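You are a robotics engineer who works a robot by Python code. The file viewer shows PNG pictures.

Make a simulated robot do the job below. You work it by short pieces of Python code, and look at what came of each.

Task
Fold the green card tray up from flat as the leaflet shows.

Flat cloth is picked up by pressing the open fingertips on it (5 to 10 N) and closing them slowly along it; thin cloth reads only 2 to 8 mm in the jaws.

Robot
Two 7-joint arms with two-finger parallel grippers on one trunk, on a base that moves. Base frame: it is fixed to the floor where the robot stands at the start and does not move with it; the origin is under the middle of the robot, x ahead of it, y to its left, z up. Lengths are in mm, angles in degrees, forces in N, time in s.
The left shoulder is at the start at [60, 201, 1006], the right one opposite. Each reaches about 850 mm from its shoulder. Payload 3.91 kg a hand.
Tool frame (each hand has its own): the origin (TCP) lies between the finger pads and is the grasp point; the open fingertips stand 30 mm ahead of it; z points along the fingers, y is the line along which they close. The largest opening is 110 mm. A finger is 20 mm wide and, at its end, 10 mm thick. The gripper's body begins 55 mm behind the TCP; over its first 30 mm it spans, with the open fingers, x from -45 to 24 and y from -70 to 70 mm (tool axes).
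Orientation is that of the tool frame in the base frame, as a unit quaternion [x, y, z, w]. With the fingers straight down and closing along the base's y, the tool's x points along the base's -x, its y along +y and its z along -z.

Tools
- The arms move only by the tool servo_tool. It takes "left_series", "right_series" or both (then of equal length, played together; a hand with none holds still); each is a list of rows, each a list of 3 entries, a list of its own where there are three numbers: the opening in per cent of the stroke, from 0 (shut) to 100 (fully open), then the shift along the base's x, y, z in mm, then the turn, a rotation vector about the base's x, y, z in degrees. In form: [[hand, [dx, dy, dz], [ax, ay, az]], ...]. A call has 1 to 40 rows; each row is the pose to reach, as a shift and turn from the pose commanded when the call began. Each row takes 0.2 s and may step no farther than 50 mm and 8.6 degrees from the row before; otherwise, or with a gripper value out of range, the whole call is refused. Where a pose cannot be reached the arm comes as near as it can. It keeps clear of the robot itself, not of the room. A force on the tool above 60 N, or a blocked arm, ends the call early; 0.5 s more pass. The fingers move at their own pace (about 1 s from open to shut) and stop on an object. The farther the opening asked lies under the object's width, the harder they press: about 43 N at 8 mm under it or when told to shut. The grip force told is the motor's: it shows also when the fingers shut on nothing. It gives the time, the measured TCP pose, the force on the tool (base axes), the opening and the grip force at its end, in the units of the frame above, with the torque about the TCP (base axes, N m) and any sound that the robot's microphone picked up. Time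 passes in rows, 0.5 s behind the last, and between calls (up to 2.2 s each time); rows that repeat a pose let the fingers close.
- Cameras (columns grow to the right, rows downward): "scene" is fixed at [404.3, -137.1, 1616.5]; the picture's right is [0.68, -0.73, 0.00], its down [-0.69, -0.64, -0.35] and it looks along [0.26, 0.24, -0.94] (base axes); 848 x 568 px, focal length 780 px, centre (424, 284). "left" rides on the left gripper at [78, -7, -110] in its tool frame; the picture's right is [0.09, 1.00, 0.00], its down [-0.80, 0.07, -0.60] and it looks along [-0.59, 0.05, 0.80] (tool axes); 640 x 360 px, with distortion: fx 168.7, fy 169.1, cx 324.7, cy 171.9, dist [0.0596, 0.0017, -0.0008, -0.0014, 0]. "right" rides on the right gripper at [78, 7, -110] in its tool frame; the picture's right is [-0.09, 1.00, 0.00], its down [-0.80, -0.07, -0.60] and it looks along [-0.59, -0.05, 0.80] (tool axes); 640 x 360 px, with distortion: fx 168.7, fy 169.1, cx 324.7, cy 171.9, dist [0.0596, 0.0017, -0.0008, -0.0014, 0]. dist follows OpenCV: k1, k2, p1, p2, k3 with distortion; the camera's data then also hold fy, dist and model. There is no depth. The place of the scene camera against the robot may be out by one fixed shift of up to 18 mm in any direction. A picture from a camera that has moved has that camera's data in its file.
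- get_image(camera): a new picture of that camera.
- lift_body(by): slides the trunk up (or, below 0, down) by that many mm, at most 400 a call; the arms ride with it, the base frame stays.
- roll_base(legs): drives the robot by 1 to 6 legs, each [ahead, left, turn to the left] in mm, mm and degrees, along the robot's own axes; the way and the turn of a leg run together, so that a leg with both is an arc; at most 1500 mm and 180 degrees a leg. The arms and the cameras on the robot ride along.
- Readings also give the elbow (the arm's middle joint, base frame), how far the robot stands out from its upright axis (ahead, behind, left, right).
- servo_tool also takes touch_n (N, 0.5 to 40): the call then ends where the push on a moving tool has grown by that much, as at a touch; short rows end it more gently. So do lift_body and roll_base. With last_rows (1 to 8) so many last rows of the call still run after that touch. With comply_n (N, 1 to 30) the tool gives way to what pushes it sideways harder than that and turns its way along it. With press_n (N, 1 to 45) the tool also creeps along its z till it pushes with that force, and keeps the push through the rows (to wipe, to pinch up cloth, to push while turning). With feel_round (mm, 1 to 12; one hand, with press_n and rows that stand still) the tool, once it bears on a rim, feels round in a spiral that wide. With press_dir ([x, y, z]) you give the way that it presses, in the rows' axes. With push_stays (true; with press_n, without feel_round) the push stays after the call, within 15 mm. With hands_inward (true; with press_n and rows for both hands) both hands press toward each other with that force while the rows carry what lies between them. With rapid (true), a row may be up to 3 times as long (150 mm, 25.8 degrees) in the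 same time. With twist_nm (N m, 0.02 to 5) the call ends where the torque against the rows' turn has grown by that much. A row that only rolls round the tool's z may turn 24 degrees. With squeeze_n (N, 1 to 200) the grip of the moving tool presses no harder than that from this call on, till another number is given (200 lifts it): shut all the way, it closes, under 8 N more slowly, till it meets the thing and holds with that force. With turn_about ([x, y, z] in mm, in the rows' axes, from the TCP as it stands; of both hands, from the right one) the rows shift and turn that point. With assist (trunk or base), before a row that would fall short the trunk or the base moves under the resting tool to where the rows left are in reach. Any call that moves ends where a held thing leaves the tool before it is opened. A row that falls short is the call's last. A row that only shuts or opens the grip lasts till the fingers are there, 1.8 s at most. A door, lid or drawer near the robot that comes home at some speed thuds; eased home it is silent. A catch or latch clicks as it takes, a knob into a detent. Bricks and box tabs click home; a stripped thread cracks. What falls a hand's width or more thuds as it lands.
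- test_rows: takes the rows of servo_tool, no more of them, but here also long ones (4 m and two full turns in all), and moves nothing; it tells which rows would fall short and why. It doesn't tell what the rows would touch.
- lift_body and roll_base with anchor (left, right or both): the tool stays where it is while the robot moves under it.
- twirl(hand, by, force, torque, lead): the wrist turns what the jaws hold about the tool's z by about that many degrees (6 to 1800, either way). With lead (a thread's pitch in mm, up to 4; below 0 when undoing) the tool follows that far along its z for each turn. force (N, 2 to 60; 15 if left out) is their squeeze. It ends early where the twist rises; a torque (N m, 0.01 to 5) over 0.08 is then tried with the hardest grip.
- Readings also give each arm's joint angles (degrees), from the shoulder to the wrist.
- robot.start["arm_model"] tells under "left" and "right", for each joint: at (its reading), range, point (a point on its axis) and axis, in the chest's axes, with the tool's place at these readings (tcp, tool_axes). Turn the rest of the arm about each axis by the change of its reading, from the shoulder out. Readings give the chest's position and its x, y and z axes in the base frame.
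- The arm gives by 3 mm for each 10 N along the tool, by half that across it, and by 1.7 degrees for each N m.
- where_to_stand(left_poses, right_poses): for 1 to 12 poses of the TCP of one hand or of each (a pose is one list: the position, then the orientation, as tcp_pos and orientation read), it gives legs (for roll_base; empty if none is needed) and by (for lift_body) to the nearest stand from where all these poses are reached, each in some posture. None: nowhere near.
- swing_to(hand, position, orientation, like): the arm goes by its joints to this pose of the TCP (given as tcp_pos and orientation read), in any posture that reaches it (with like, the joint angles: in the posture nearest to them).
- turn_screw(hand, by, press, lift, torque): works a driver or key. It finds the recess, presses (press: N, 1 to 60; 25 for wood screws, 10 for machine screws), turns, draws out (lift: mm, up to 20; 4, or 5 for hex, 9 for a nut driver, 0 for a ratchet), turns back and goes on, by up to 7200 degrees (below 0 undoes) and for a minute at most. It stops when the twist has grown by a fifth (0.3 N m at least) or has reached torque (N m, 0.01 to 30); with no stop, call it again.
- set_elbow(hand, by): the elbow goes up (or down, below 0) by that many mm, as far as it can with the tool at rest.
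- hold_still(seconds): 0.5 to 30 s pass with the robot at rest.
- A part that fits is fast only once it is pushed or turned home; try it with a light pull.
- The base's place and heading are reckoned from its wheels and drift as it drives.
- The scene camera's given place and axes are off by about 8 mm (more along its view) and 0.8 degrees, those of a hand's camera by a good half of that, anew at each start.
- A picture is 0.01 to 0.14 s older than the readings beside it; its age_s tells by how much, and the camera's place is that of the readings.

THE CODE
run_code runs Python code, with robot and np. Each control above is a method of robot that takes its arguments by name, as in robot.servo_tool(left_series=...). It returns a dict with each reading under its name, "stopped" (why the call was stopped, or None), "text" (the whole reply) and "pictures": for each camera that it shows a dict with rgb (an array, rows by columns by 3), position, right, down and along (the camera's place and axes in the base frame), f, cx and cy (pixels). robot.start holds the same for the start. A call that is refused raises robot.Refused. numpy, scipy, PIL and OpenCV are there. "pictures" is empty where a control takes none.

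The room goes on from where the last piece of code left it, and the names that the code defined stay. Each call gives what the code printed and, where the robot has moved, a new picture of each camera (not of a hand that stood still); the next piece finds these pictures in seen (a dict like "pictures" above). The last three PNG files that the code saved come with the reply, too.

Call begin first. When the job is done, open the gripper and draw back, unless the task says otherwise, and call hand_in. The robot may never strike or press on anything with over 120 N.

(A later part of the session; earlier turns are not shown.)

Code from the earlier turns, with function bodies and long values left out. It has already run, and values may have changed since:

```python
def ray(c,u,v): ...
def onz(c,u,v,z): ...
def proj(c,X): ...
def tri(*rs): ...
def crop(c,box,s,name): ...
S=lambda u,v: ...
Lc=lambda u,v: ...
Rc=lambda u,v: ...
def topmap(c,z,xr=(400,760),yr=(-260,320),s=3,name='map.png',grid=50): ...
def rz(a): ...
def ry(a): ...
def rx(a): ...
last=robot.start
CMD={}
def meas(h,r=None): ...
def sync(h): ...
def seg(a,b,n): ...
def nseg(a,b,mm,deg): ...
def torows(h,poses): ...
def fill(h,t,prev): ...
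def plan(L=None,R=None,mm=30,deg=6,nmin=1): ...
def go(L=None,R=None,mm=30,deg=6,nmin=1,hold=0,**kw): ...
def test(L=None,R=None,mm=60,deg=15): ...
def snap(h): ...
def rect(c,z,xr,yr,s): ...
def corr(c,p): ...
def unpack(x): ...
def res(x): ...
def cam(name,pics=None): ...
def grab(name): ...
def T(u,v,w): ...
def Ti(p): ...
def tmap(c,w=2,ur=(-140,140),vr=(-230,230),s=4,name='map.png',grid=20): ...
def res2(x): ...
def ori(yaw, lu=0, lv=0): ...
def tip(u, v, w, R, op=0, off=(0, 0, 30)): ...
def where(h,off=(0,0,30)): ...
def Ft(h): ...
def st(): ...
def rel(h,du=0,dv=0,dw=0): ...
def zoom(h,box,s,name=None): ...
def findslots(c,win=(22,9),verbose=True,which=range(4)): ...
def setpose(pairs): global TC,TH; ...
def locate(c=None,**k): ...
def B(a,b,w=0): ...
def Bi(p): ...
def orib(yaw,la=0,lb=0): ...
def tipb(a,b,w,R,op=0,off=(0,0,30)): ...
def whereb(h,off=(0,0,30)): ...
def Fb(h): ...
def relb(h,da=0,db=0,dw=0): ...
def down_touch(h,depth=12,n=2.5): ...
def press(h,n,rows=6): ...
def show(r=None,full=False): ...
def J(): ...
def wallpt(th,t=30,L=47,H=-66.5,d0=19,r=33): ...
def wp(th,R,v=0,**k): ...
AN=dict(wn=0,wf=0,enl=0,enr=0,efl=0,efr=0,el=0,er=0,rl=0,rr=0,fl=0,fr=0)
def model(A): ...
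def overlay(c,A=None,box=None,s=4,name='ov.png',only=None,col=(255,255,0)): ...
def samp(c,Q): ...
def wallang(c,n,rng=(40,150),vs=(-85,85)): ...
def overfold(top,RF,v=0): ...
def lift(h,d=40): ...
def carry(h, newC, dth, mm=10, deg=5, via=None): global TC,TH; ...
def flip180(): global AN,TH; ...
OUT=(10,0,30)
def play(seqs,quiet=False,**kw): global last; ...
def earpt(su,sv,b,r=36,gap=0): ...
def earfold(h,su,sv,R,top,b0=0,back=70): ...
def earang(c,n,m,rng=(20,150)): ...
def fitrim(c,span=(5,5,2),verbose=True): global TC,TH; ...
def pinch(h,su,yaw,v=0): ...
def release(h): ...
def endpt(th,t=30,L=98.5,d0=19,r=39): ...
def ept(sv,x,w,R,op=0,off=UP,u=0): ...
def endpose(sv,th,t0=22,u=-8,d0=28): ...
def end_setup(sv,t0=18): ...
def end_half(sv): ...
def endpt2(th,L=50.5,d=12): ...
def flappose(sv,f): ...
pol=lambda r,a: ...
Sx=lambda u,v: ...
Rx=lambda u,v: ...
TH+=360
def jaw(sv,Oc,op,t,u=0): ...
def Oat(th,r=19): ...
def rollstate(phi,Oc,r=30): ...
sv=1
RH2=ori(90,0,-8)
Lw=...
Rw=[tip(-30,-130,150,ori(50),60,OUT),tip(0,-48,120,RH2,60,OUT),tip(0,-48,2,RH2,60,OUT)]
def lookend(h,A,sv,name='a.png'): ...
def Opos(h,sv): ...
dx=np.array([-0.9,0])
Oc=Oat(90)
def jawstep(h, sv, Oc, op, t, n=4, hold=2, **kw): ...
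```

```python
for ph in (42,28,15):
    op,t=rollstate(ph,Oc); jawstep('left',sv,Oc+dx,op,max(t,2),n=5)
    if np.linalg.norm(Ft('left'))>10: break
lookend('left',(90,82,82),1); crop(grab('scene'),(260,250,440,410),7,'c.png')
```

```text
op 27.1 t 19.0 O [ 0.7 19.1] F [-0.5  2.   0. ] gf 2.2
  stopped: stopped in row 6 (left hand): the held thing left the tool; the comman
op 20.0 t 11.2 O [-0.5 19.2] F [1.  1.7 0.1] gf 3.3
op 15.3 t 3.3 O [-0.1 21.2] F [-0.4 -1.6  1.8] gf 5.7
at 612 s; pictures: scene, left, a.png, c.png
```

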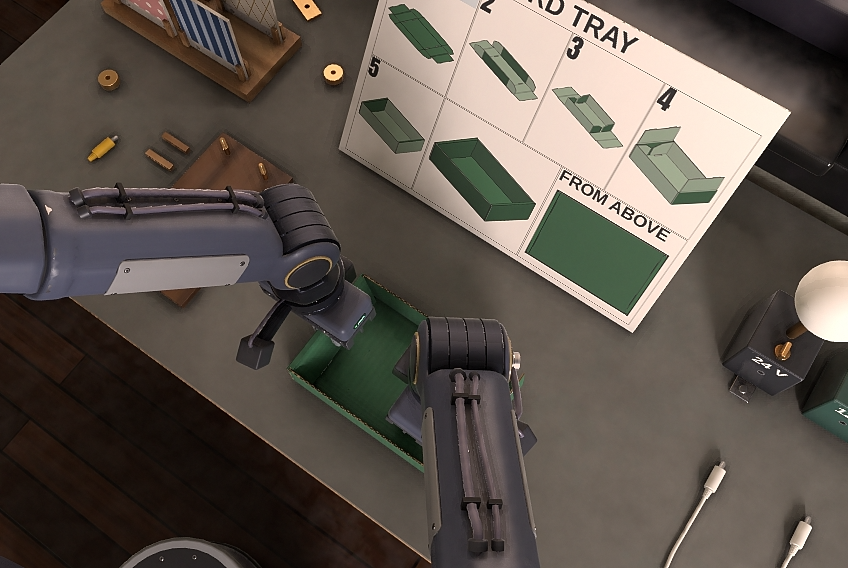

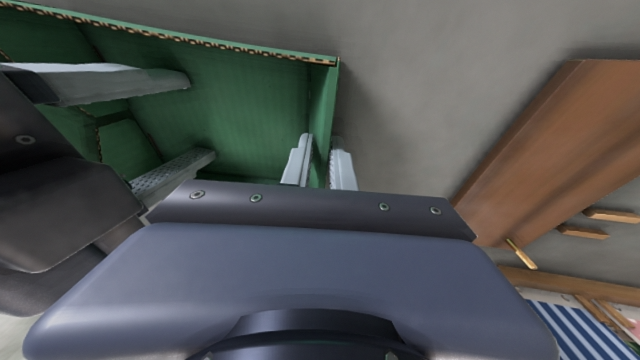

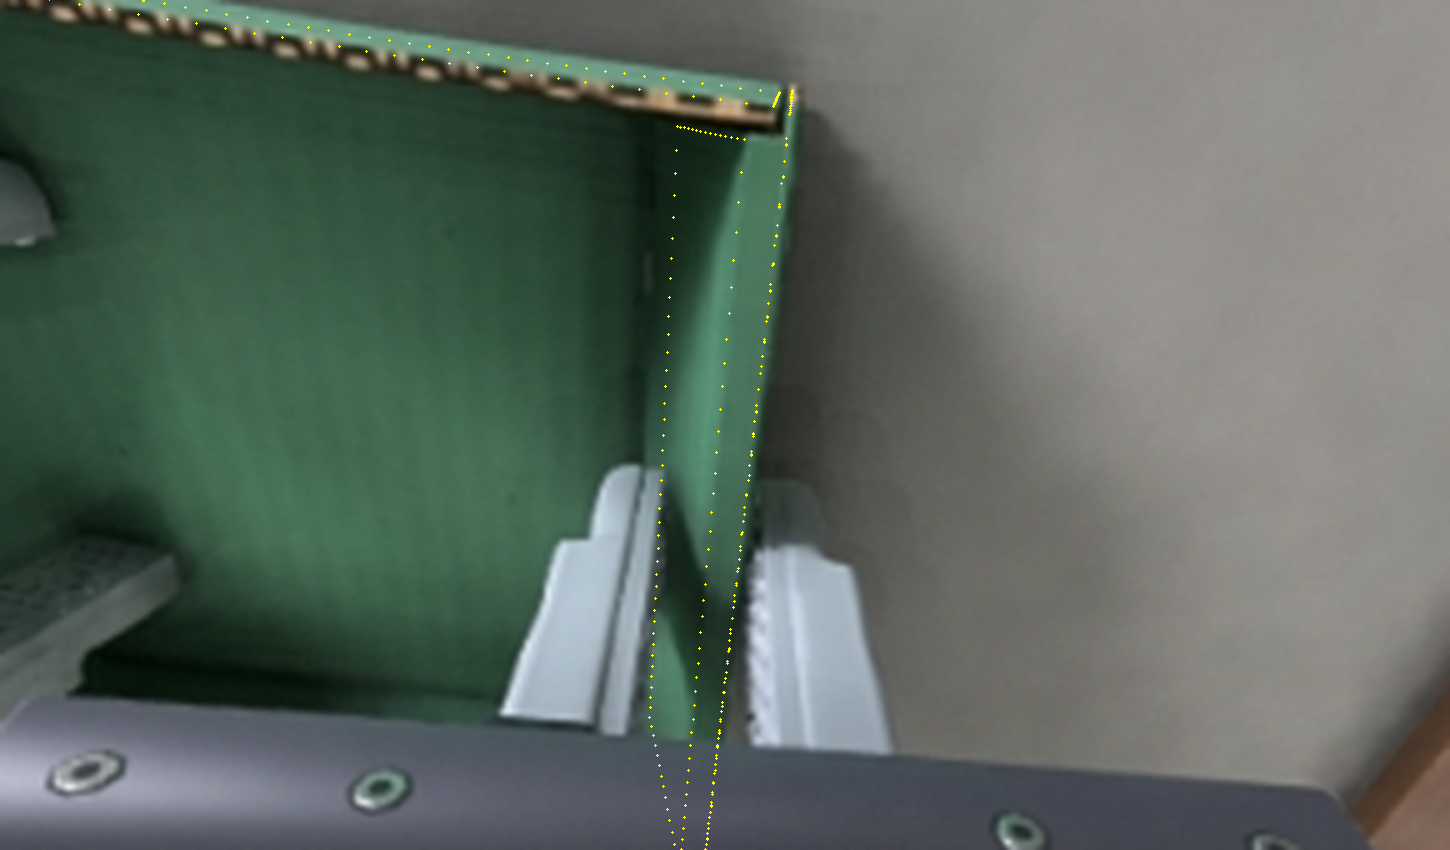

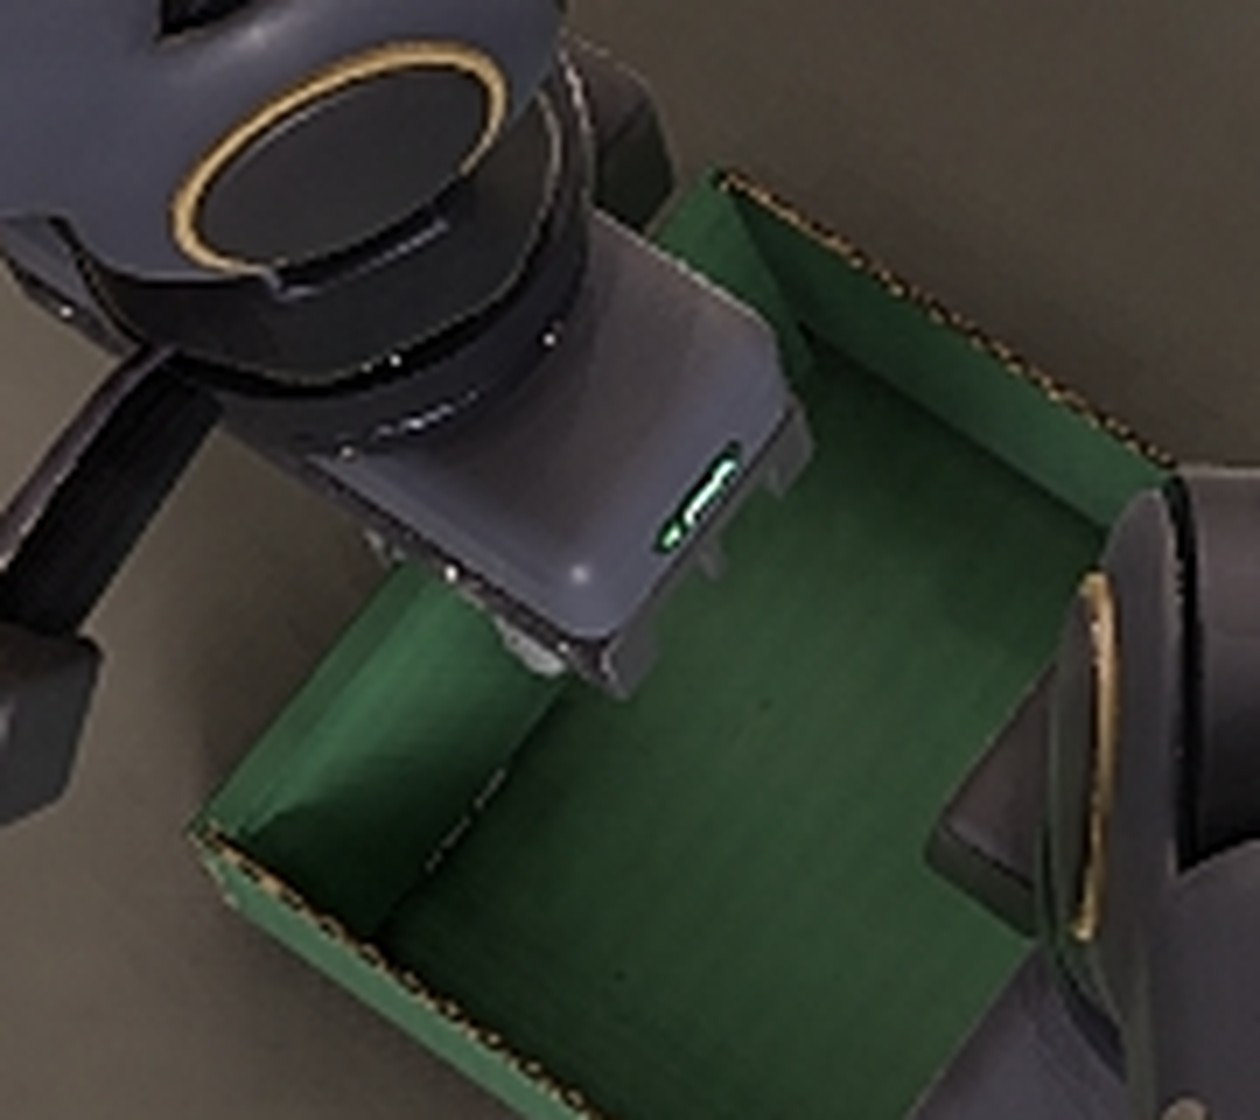

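```python
jawstep('left',sv,Oc+dx+[0.5,0],9.5,0.5,n=5,hold=3)
go(L=(jaw(sv,Oc+dx+[0.5,0],6,0)[0],ori(0),0),nmin=4,hold=5); print(last['left_opening'],last['left_grip_force'],Ft('left'),Ft('right'))
lookend('left',(90,90,90),1); crop(grab('scene'),(260,250,440,410),7,'c.png')
```

```text
op 13.9 t 0.5 O [ 0.3 22. ] F [-0.  -4.6  1.6] gf 11.6
13.9 12.2 [-0.5 -7.3  2.6] [-0.2 -0.1 13.3]
at 616 s; pictures: scene, a.png, c.png
```

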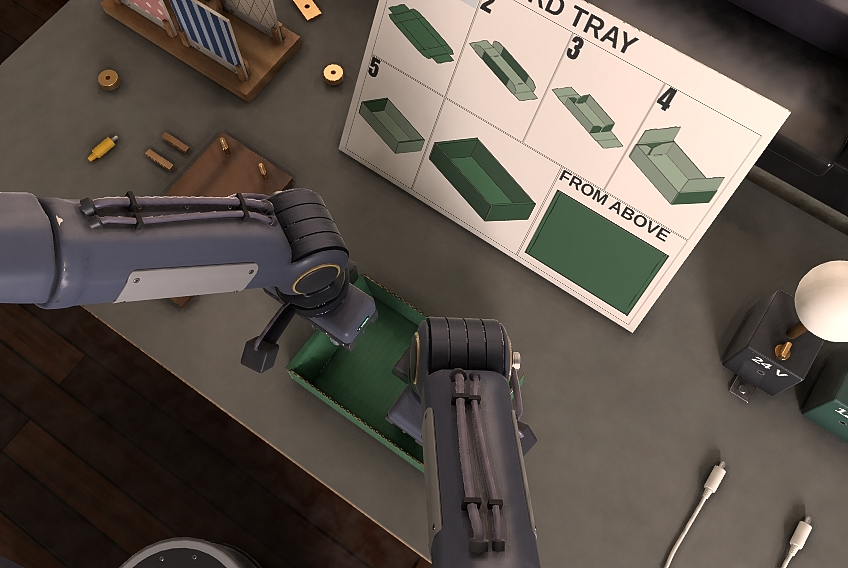

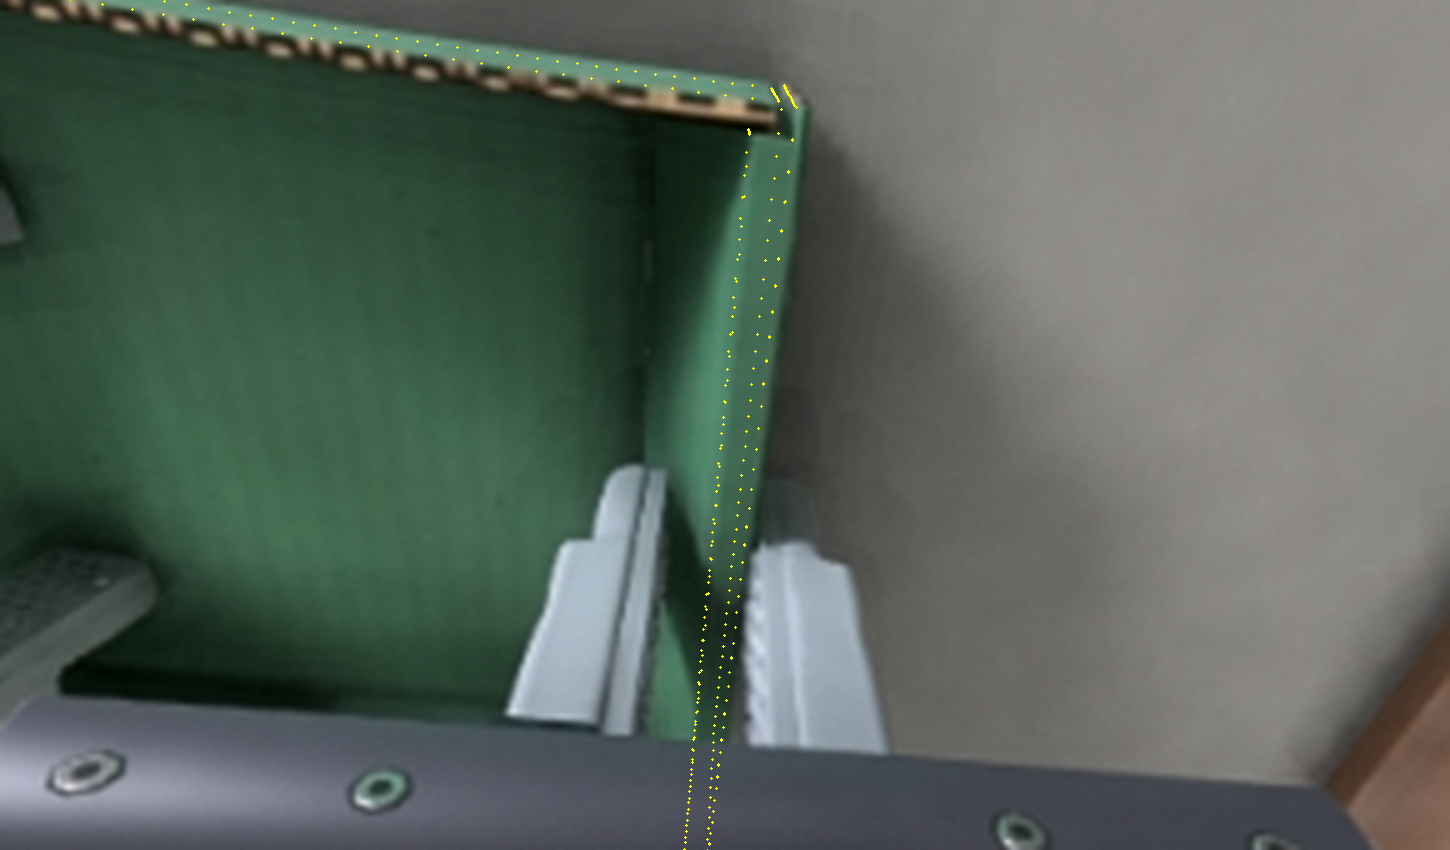

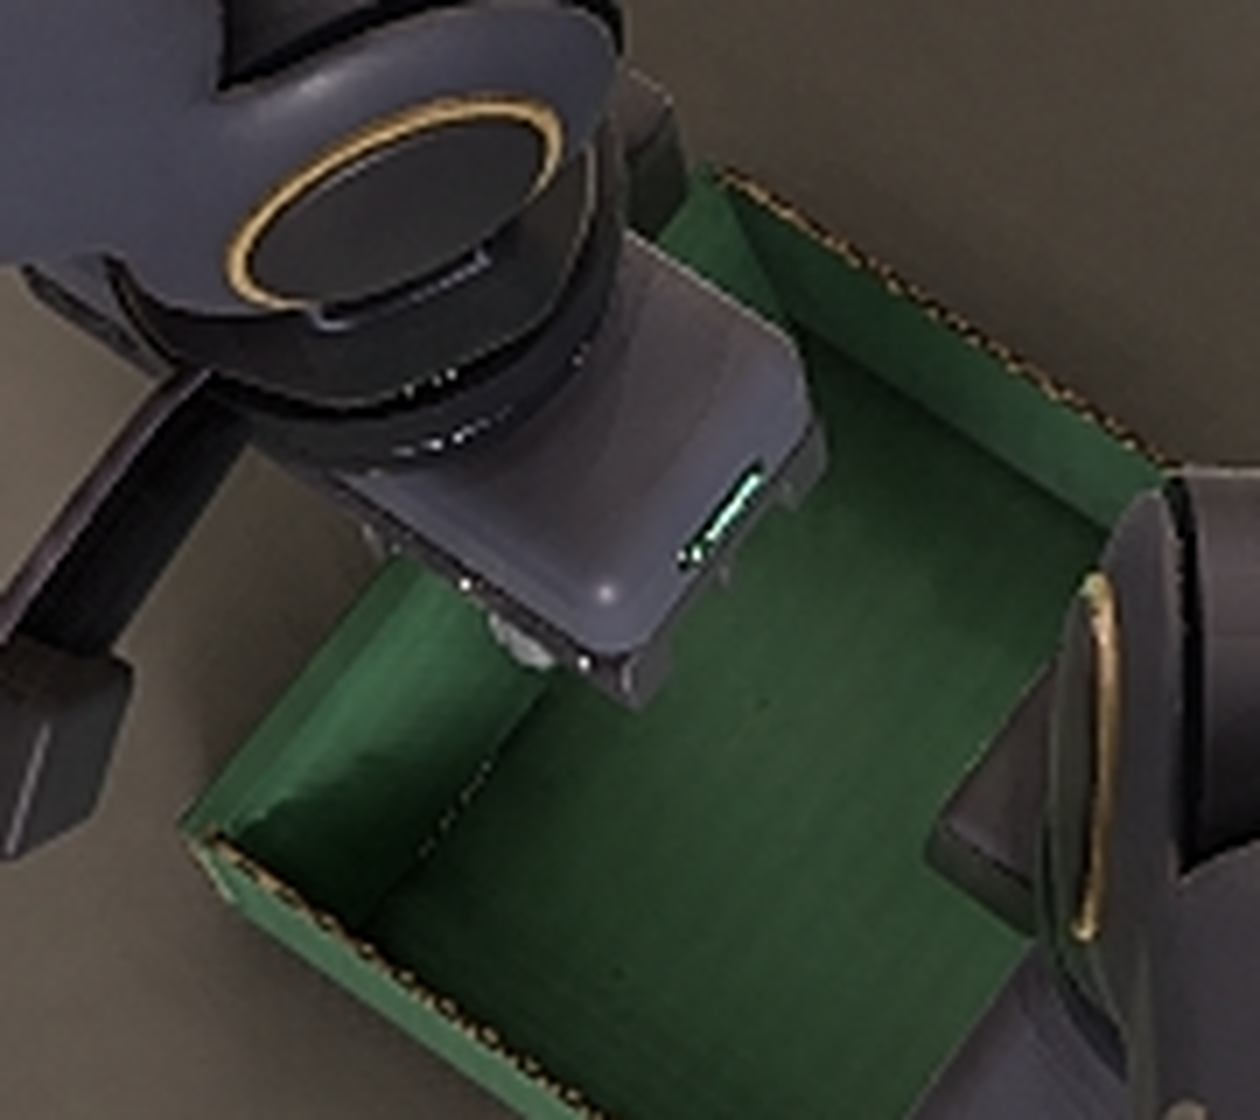

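```python
go(L=rel('left',0,-2.0,1.2),mm=1,hold=3); print(last['left_opening'],last['left_grip_force'],Ft('left'),Opos('left',sv))
go(L=rel('left',0,0.5,0.5),nmin=2,hold=6,squeeze_n=22); print(last['left_opening'],last['left_grip_force'],Ft('left'),Opos('left',sv))
lookend('left',(90,90,90),1)
```

```text
13.9 11.6 [ 0.3 -5.4 -0.4] [ 1.5 21.3]
13.5 18.5 [-0.  -4.1 -1.7] [ 1.4 21.3]
at 619 s; pictures: scene, a.png
```

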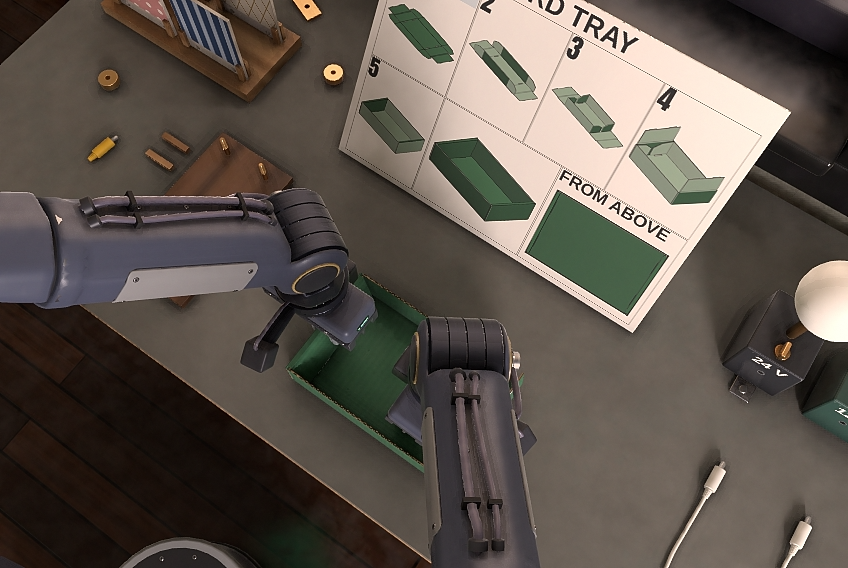

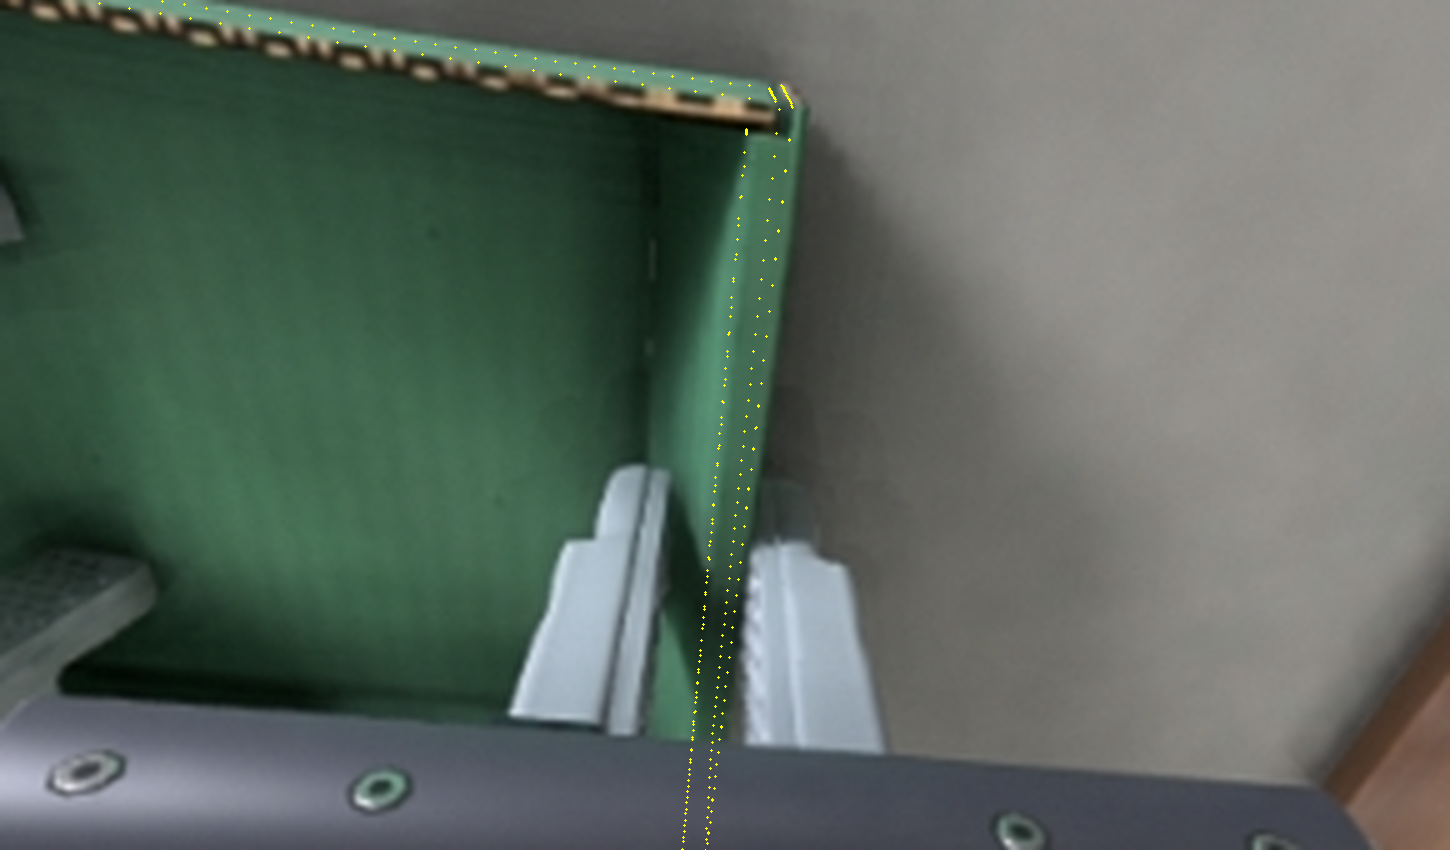

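```python
def rock(h,sv,dt,n=4,hold=4,shift=(0,0),**kw):
    p,R,o=CMD[h]; M=p+R@np.array([0,0,30.]); seq=[]
    for k in range(1,n+1):
        Rk=rz(TH)@rx(-sv*dt*k/n)@rz(TH).T@R
        seq.append([M+rz(TH)@np.array([0,sv*shift[0],shift[1]])*k/n-Rk@np.array([0,0,30.]),Rk,o])
    play({h:seq+[seq[-1]]*hold},**kw); print('op',last[h+'_opening'],'gf',last[h+'_grip_force'],'F',Ft(h),'M',last[h+'_moment'],'O',Opos(h,sv))
rock('left',sv,4,squeeze_n=15)
rock('left',sv,4)
lookend('left',(90,90,90),1)
```

```text
op 10.5 gf 12.6 F [-2.2  0.2  1.2] M [-0.04, -0.02, 0.0] O [ 0.1 22.9]
op 9.1 gf 12.3 F [-3.1 -0.7  3.4] M [0.05, 0.04, -0.04] O [ 1.4 23.1]
at 622 s; pictures: scene, left, a.png
```

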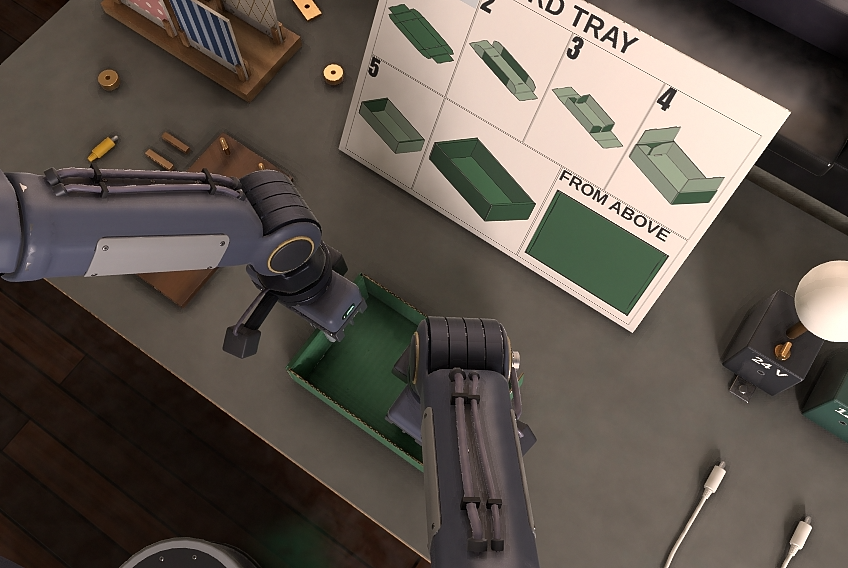

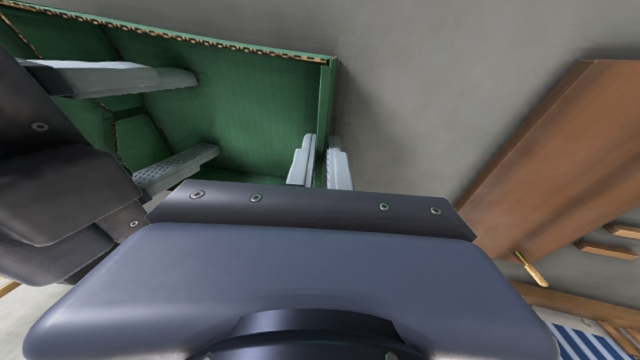

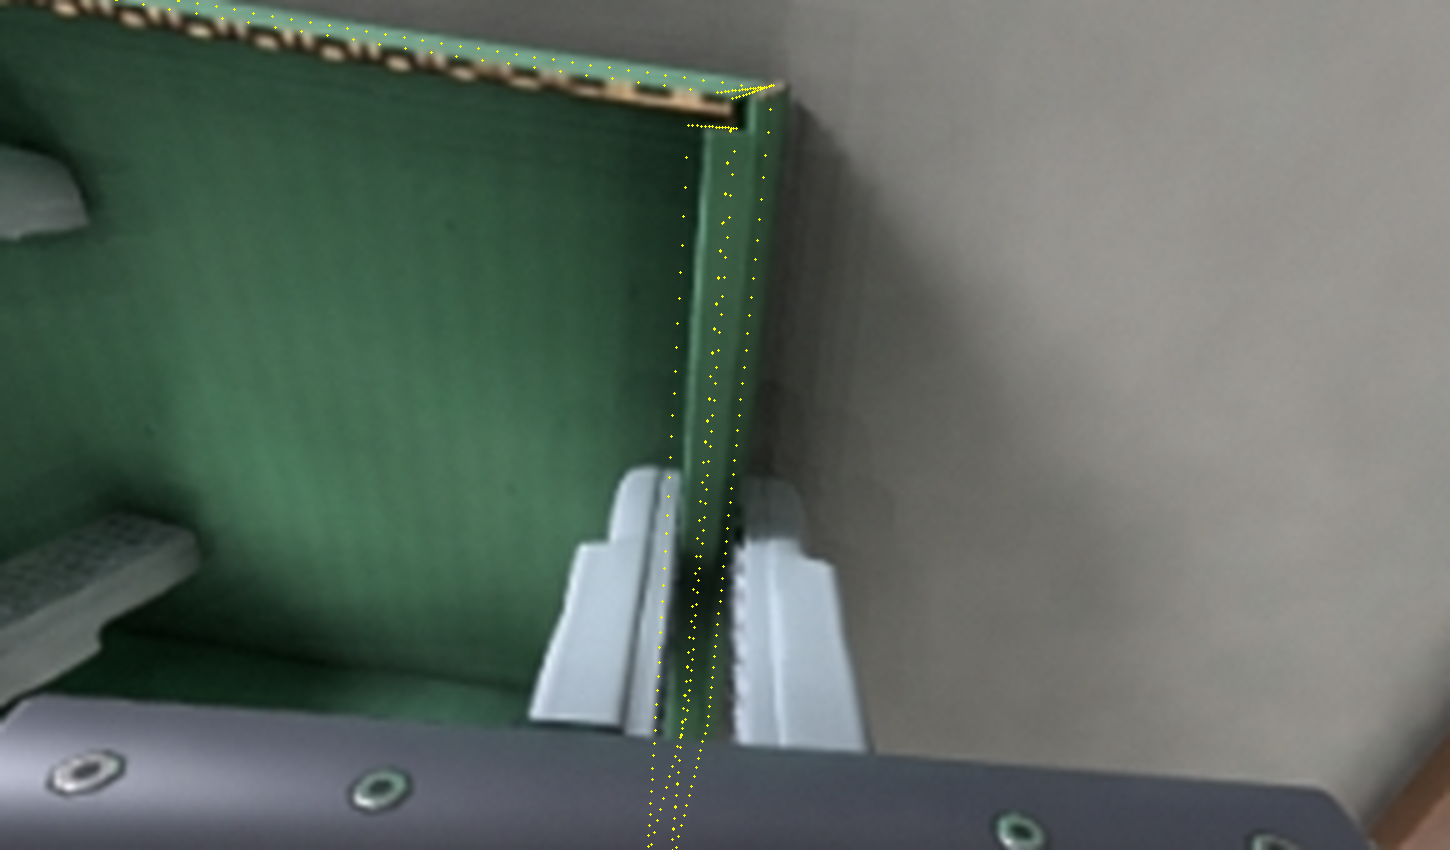

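```python
def mid(sv,x,w,t,op,u=0): return tip(u,sv*(96+x),w,ori(0,0,t*sv),op)
go(L=mid(sv,-4,22,4,17),nmin=4,hold=3); print(last['left_opening'],Ft('left'))
lookend('left',(90,90,90),1,'b.png')
go(L=mid(sv,-4.5,8,-2,19),mm=2,deg=1.5,hold=2); print(last['left_opening'],Ft('left'))
go(L=mid(sv,-2.5,8,-2,0),nmin=6,hold=5); print(last['left_opening'],last['left_grip_force'],Ft('left'),Opos('left',sv))
lookend('left',(90,90,90),1)
```

```text
17.1 [-0.2  0.8 -0.7]
18.2 [-0.3  0.3  0.2]
6.3 13.5 [0.6 2.8 0.3] [2.5 8.6]
at 630 s; pictures: scene, left, b.png, a.png
```

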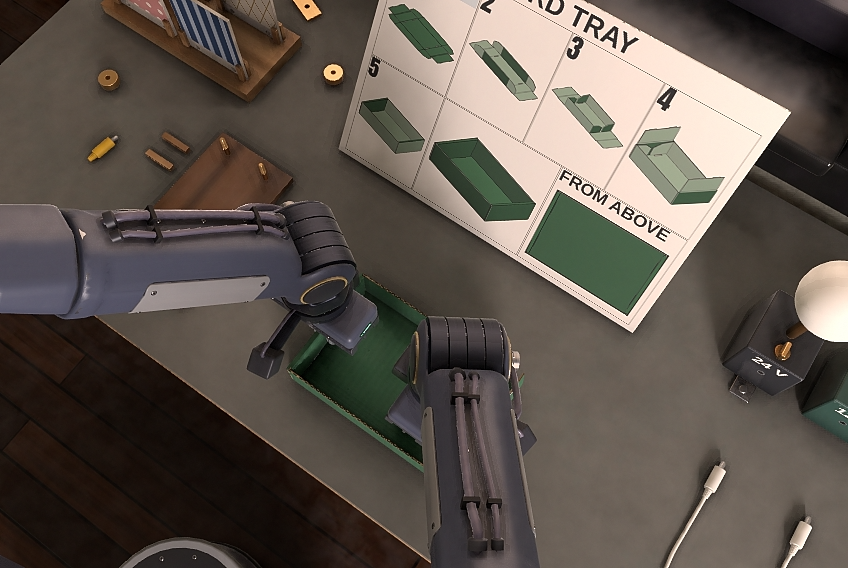

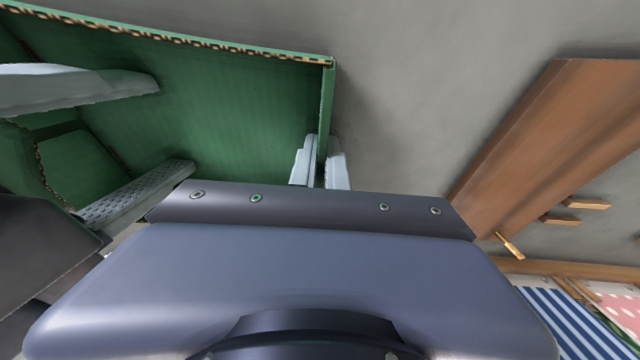

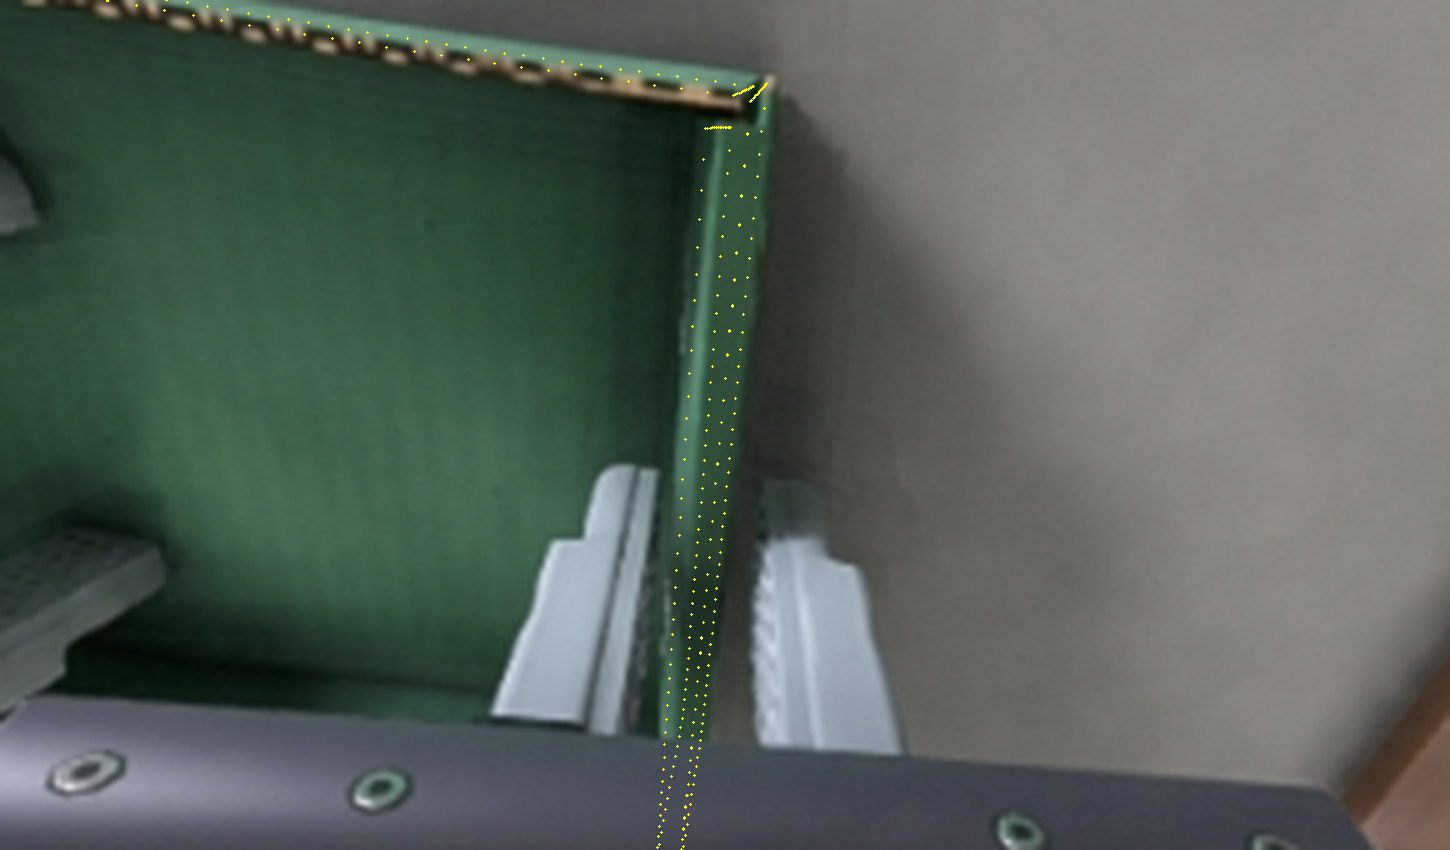

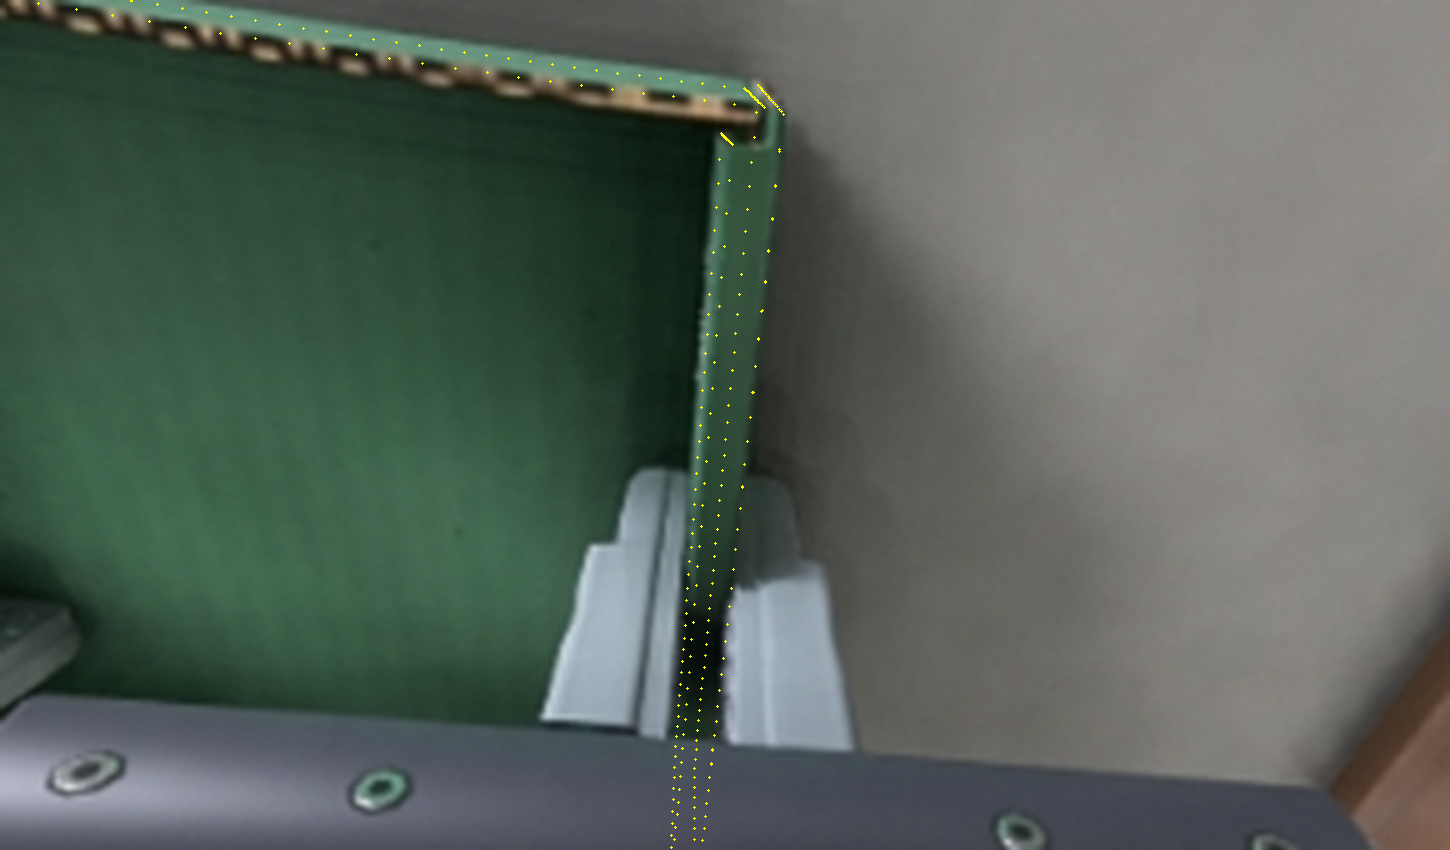

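```python
print(last['text'])
rock('left',sv,2.5,squeeze_n=20,shift=(0.5,0))
print([k for k in last.keys()])
rock('left',sv,0.01,squeeze_n=28)
go(L=(None,None,25),nmin=4,hold=2,squeeze_n=15)
go(L=[rel('left',0,0,55),mid(sv,-45,62,-0,30)],mm=10,hold=2)
crop(grab('left'),(200,40,480,210),6,'a.png')
```

```text
t: 629.8
left_tcp_pos: [542.9, 115.8, 799.0]
left_orientation: [-0.066, 0.998, 0.012, -0.001]
left_ft_force: [0.2, 2.8, 0.3]
left_mean force: [0.15, 3.02, -0.1]
left_moment: [-0.32, -0.03, -0.04]
left_opening: 6.3
left_grip_force: 13.5
left_joint angles: [-16.8, 55.1, -10.5, 81.9, -16.9, 48.8, 29.9]
left_elbow: [322.6, 192.2, 1216.0]
right_tcp_pos: [562.4, -19.1, 791.6]
right_orientation: [0.75, -0.658, -0.051, -0.047]
right_ft_force: [-0.7, -1.3, 13.8]
right_mean force: [-0.87, -0.66, 13.92]
right_still pressing with: 14
right_moment: [-0.07, 0.14, 0.03]
right_opening: 60.3
right_grip_force: 0.0
right_joint angles: [-0.1, 65.7, 28.3, 72.0, -44.9, 58.8, -55.2]
right_elbow: [368.2, -250.4, 1133.3]
left joints allow a turn about the tool's z of: [230.0, -190.0]
trunk travel left (down, up): [-448.0, 142.0]
robot x, y, heading: [-0.7, 3.1, 0.0]
stands out: [622.0, 287.0, 290.0, 327.0]
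chest position: [2.9, 0.3, 1003.4]
chest axes: [[1.0, 0.0, -0.002], [0.0, 1.0, -0.0003], [0.002, 0.0003, 1.0]]
op 5.6 gf 20.7 F [0.5 1.7 1.5] M [0.2, -0.28, 0.03] O [0.5 9.1]
['stopped', 'text', 't', 'left_tcp_pos', 'left_orientation', 'left_ft_force', 'left_mean force', 'left_moment', 'left_opening', 'left_grip_force', 'left_joint angles', 'left_elbow', 'right_tcp_pos', 'right_orientation', 'right_ft_force', 'right_mean force', 'right_still pressing with', 'right_moment', 'right_opening', 'right_grip_force', 'right_joint angles', 'right_elbow', "left joints allow a turn about the tool's z of", 'trunk travel left (down, up)', 'robot x, y, heading', 'stands out', 'chest position', 'chest axes', 'pictures']
op 5.6 gf 25.7 F [2.3 2.  1.8] M [0.05, 0.34, 0.0] O [0.5 9.1]
at 638 s; pictures: scene, left, a.png
```

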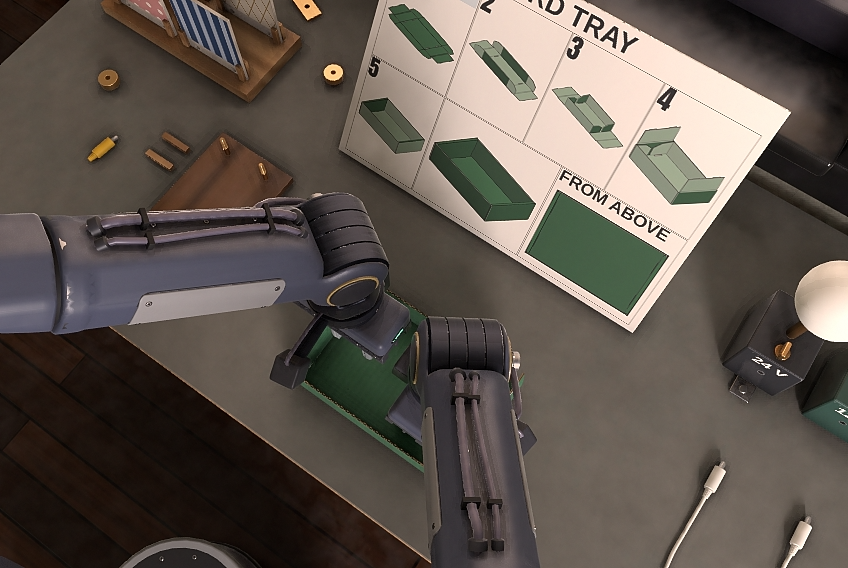

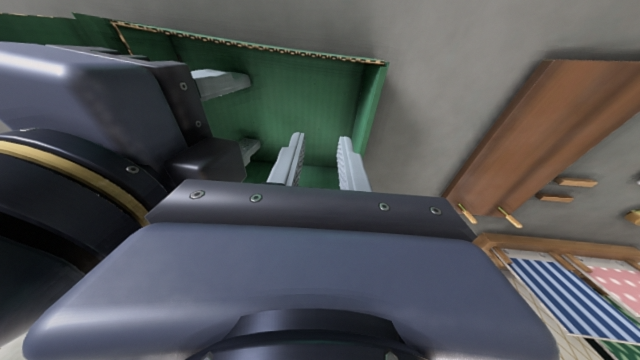

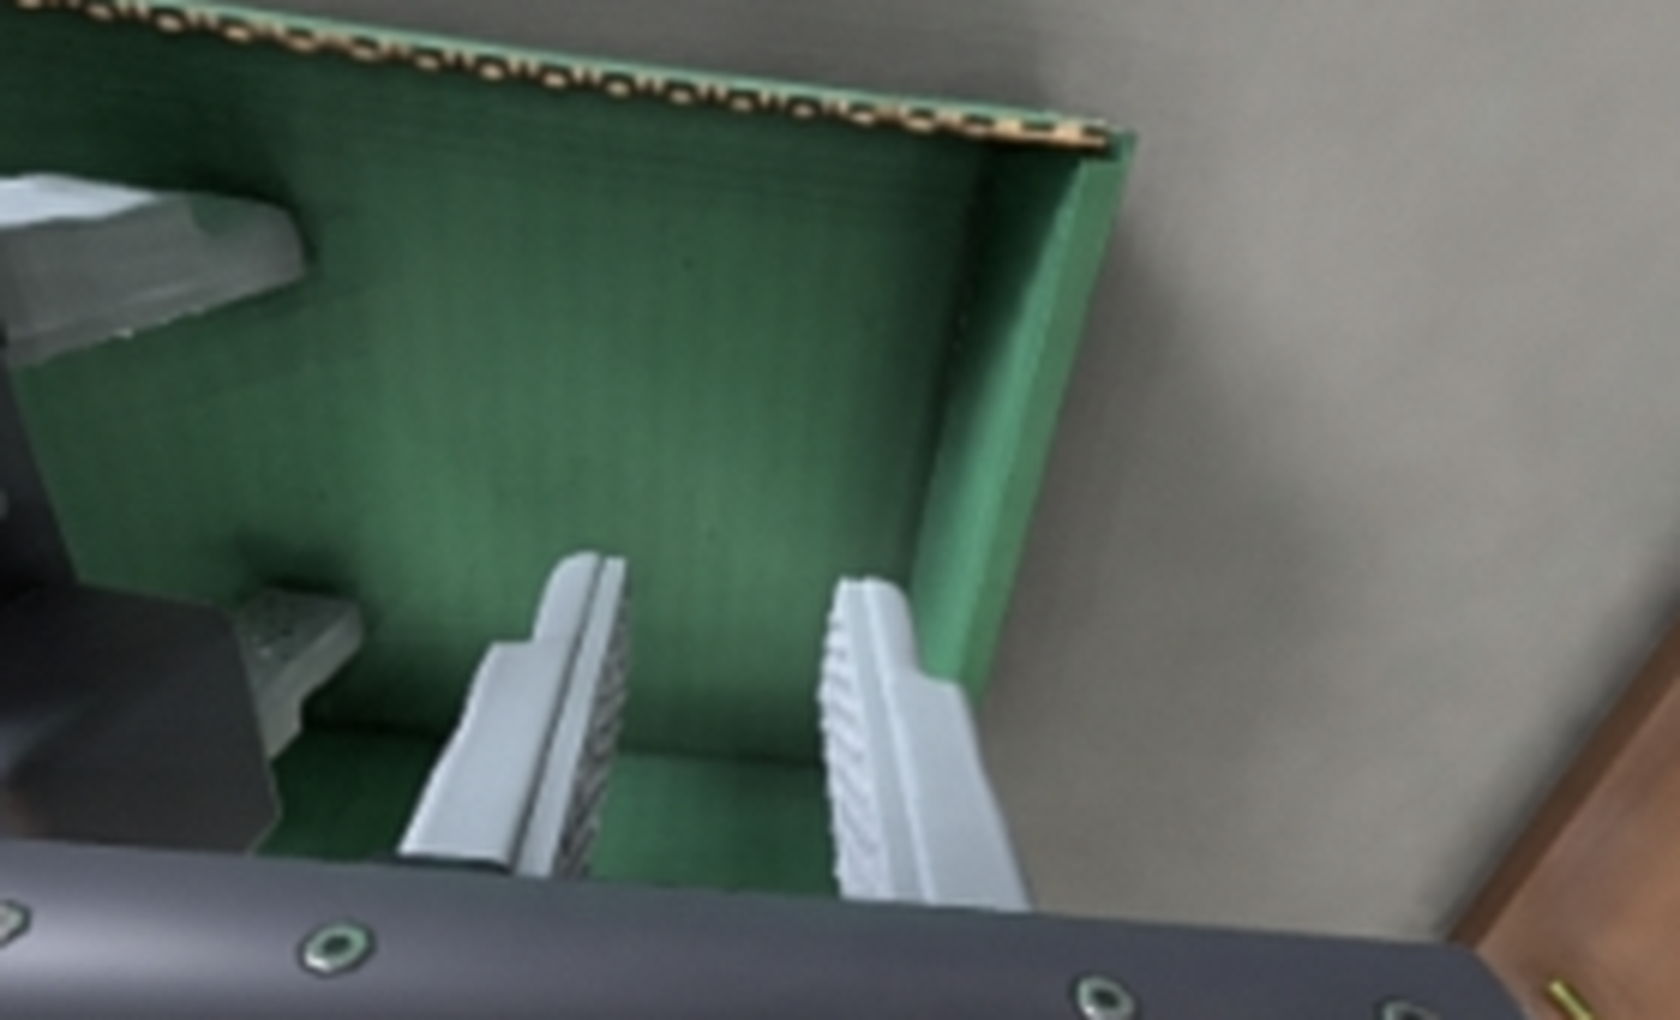

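```python
go(L=[mid(sv,20,90,0,30),tipb(-80,290,170,orib(-45),30)])
lift('right',125)
AN.update(el=90,rl=90,fl=90)
Rv=ori(90,0,-15)
go(R=[tip(0,60,125,Rv,90),tip(0,110,62,Rv,100)],hold=3)
cr=grab('right'); crop(cr,(190,30,470,200),6,'a.png'); overlay(cr,box=(190,30,470,200),s=6,name='b.png',only=['fl','s0','s1'])
```

```text
at 647 s; pictures: scene, right, left, a.png, b.png
```

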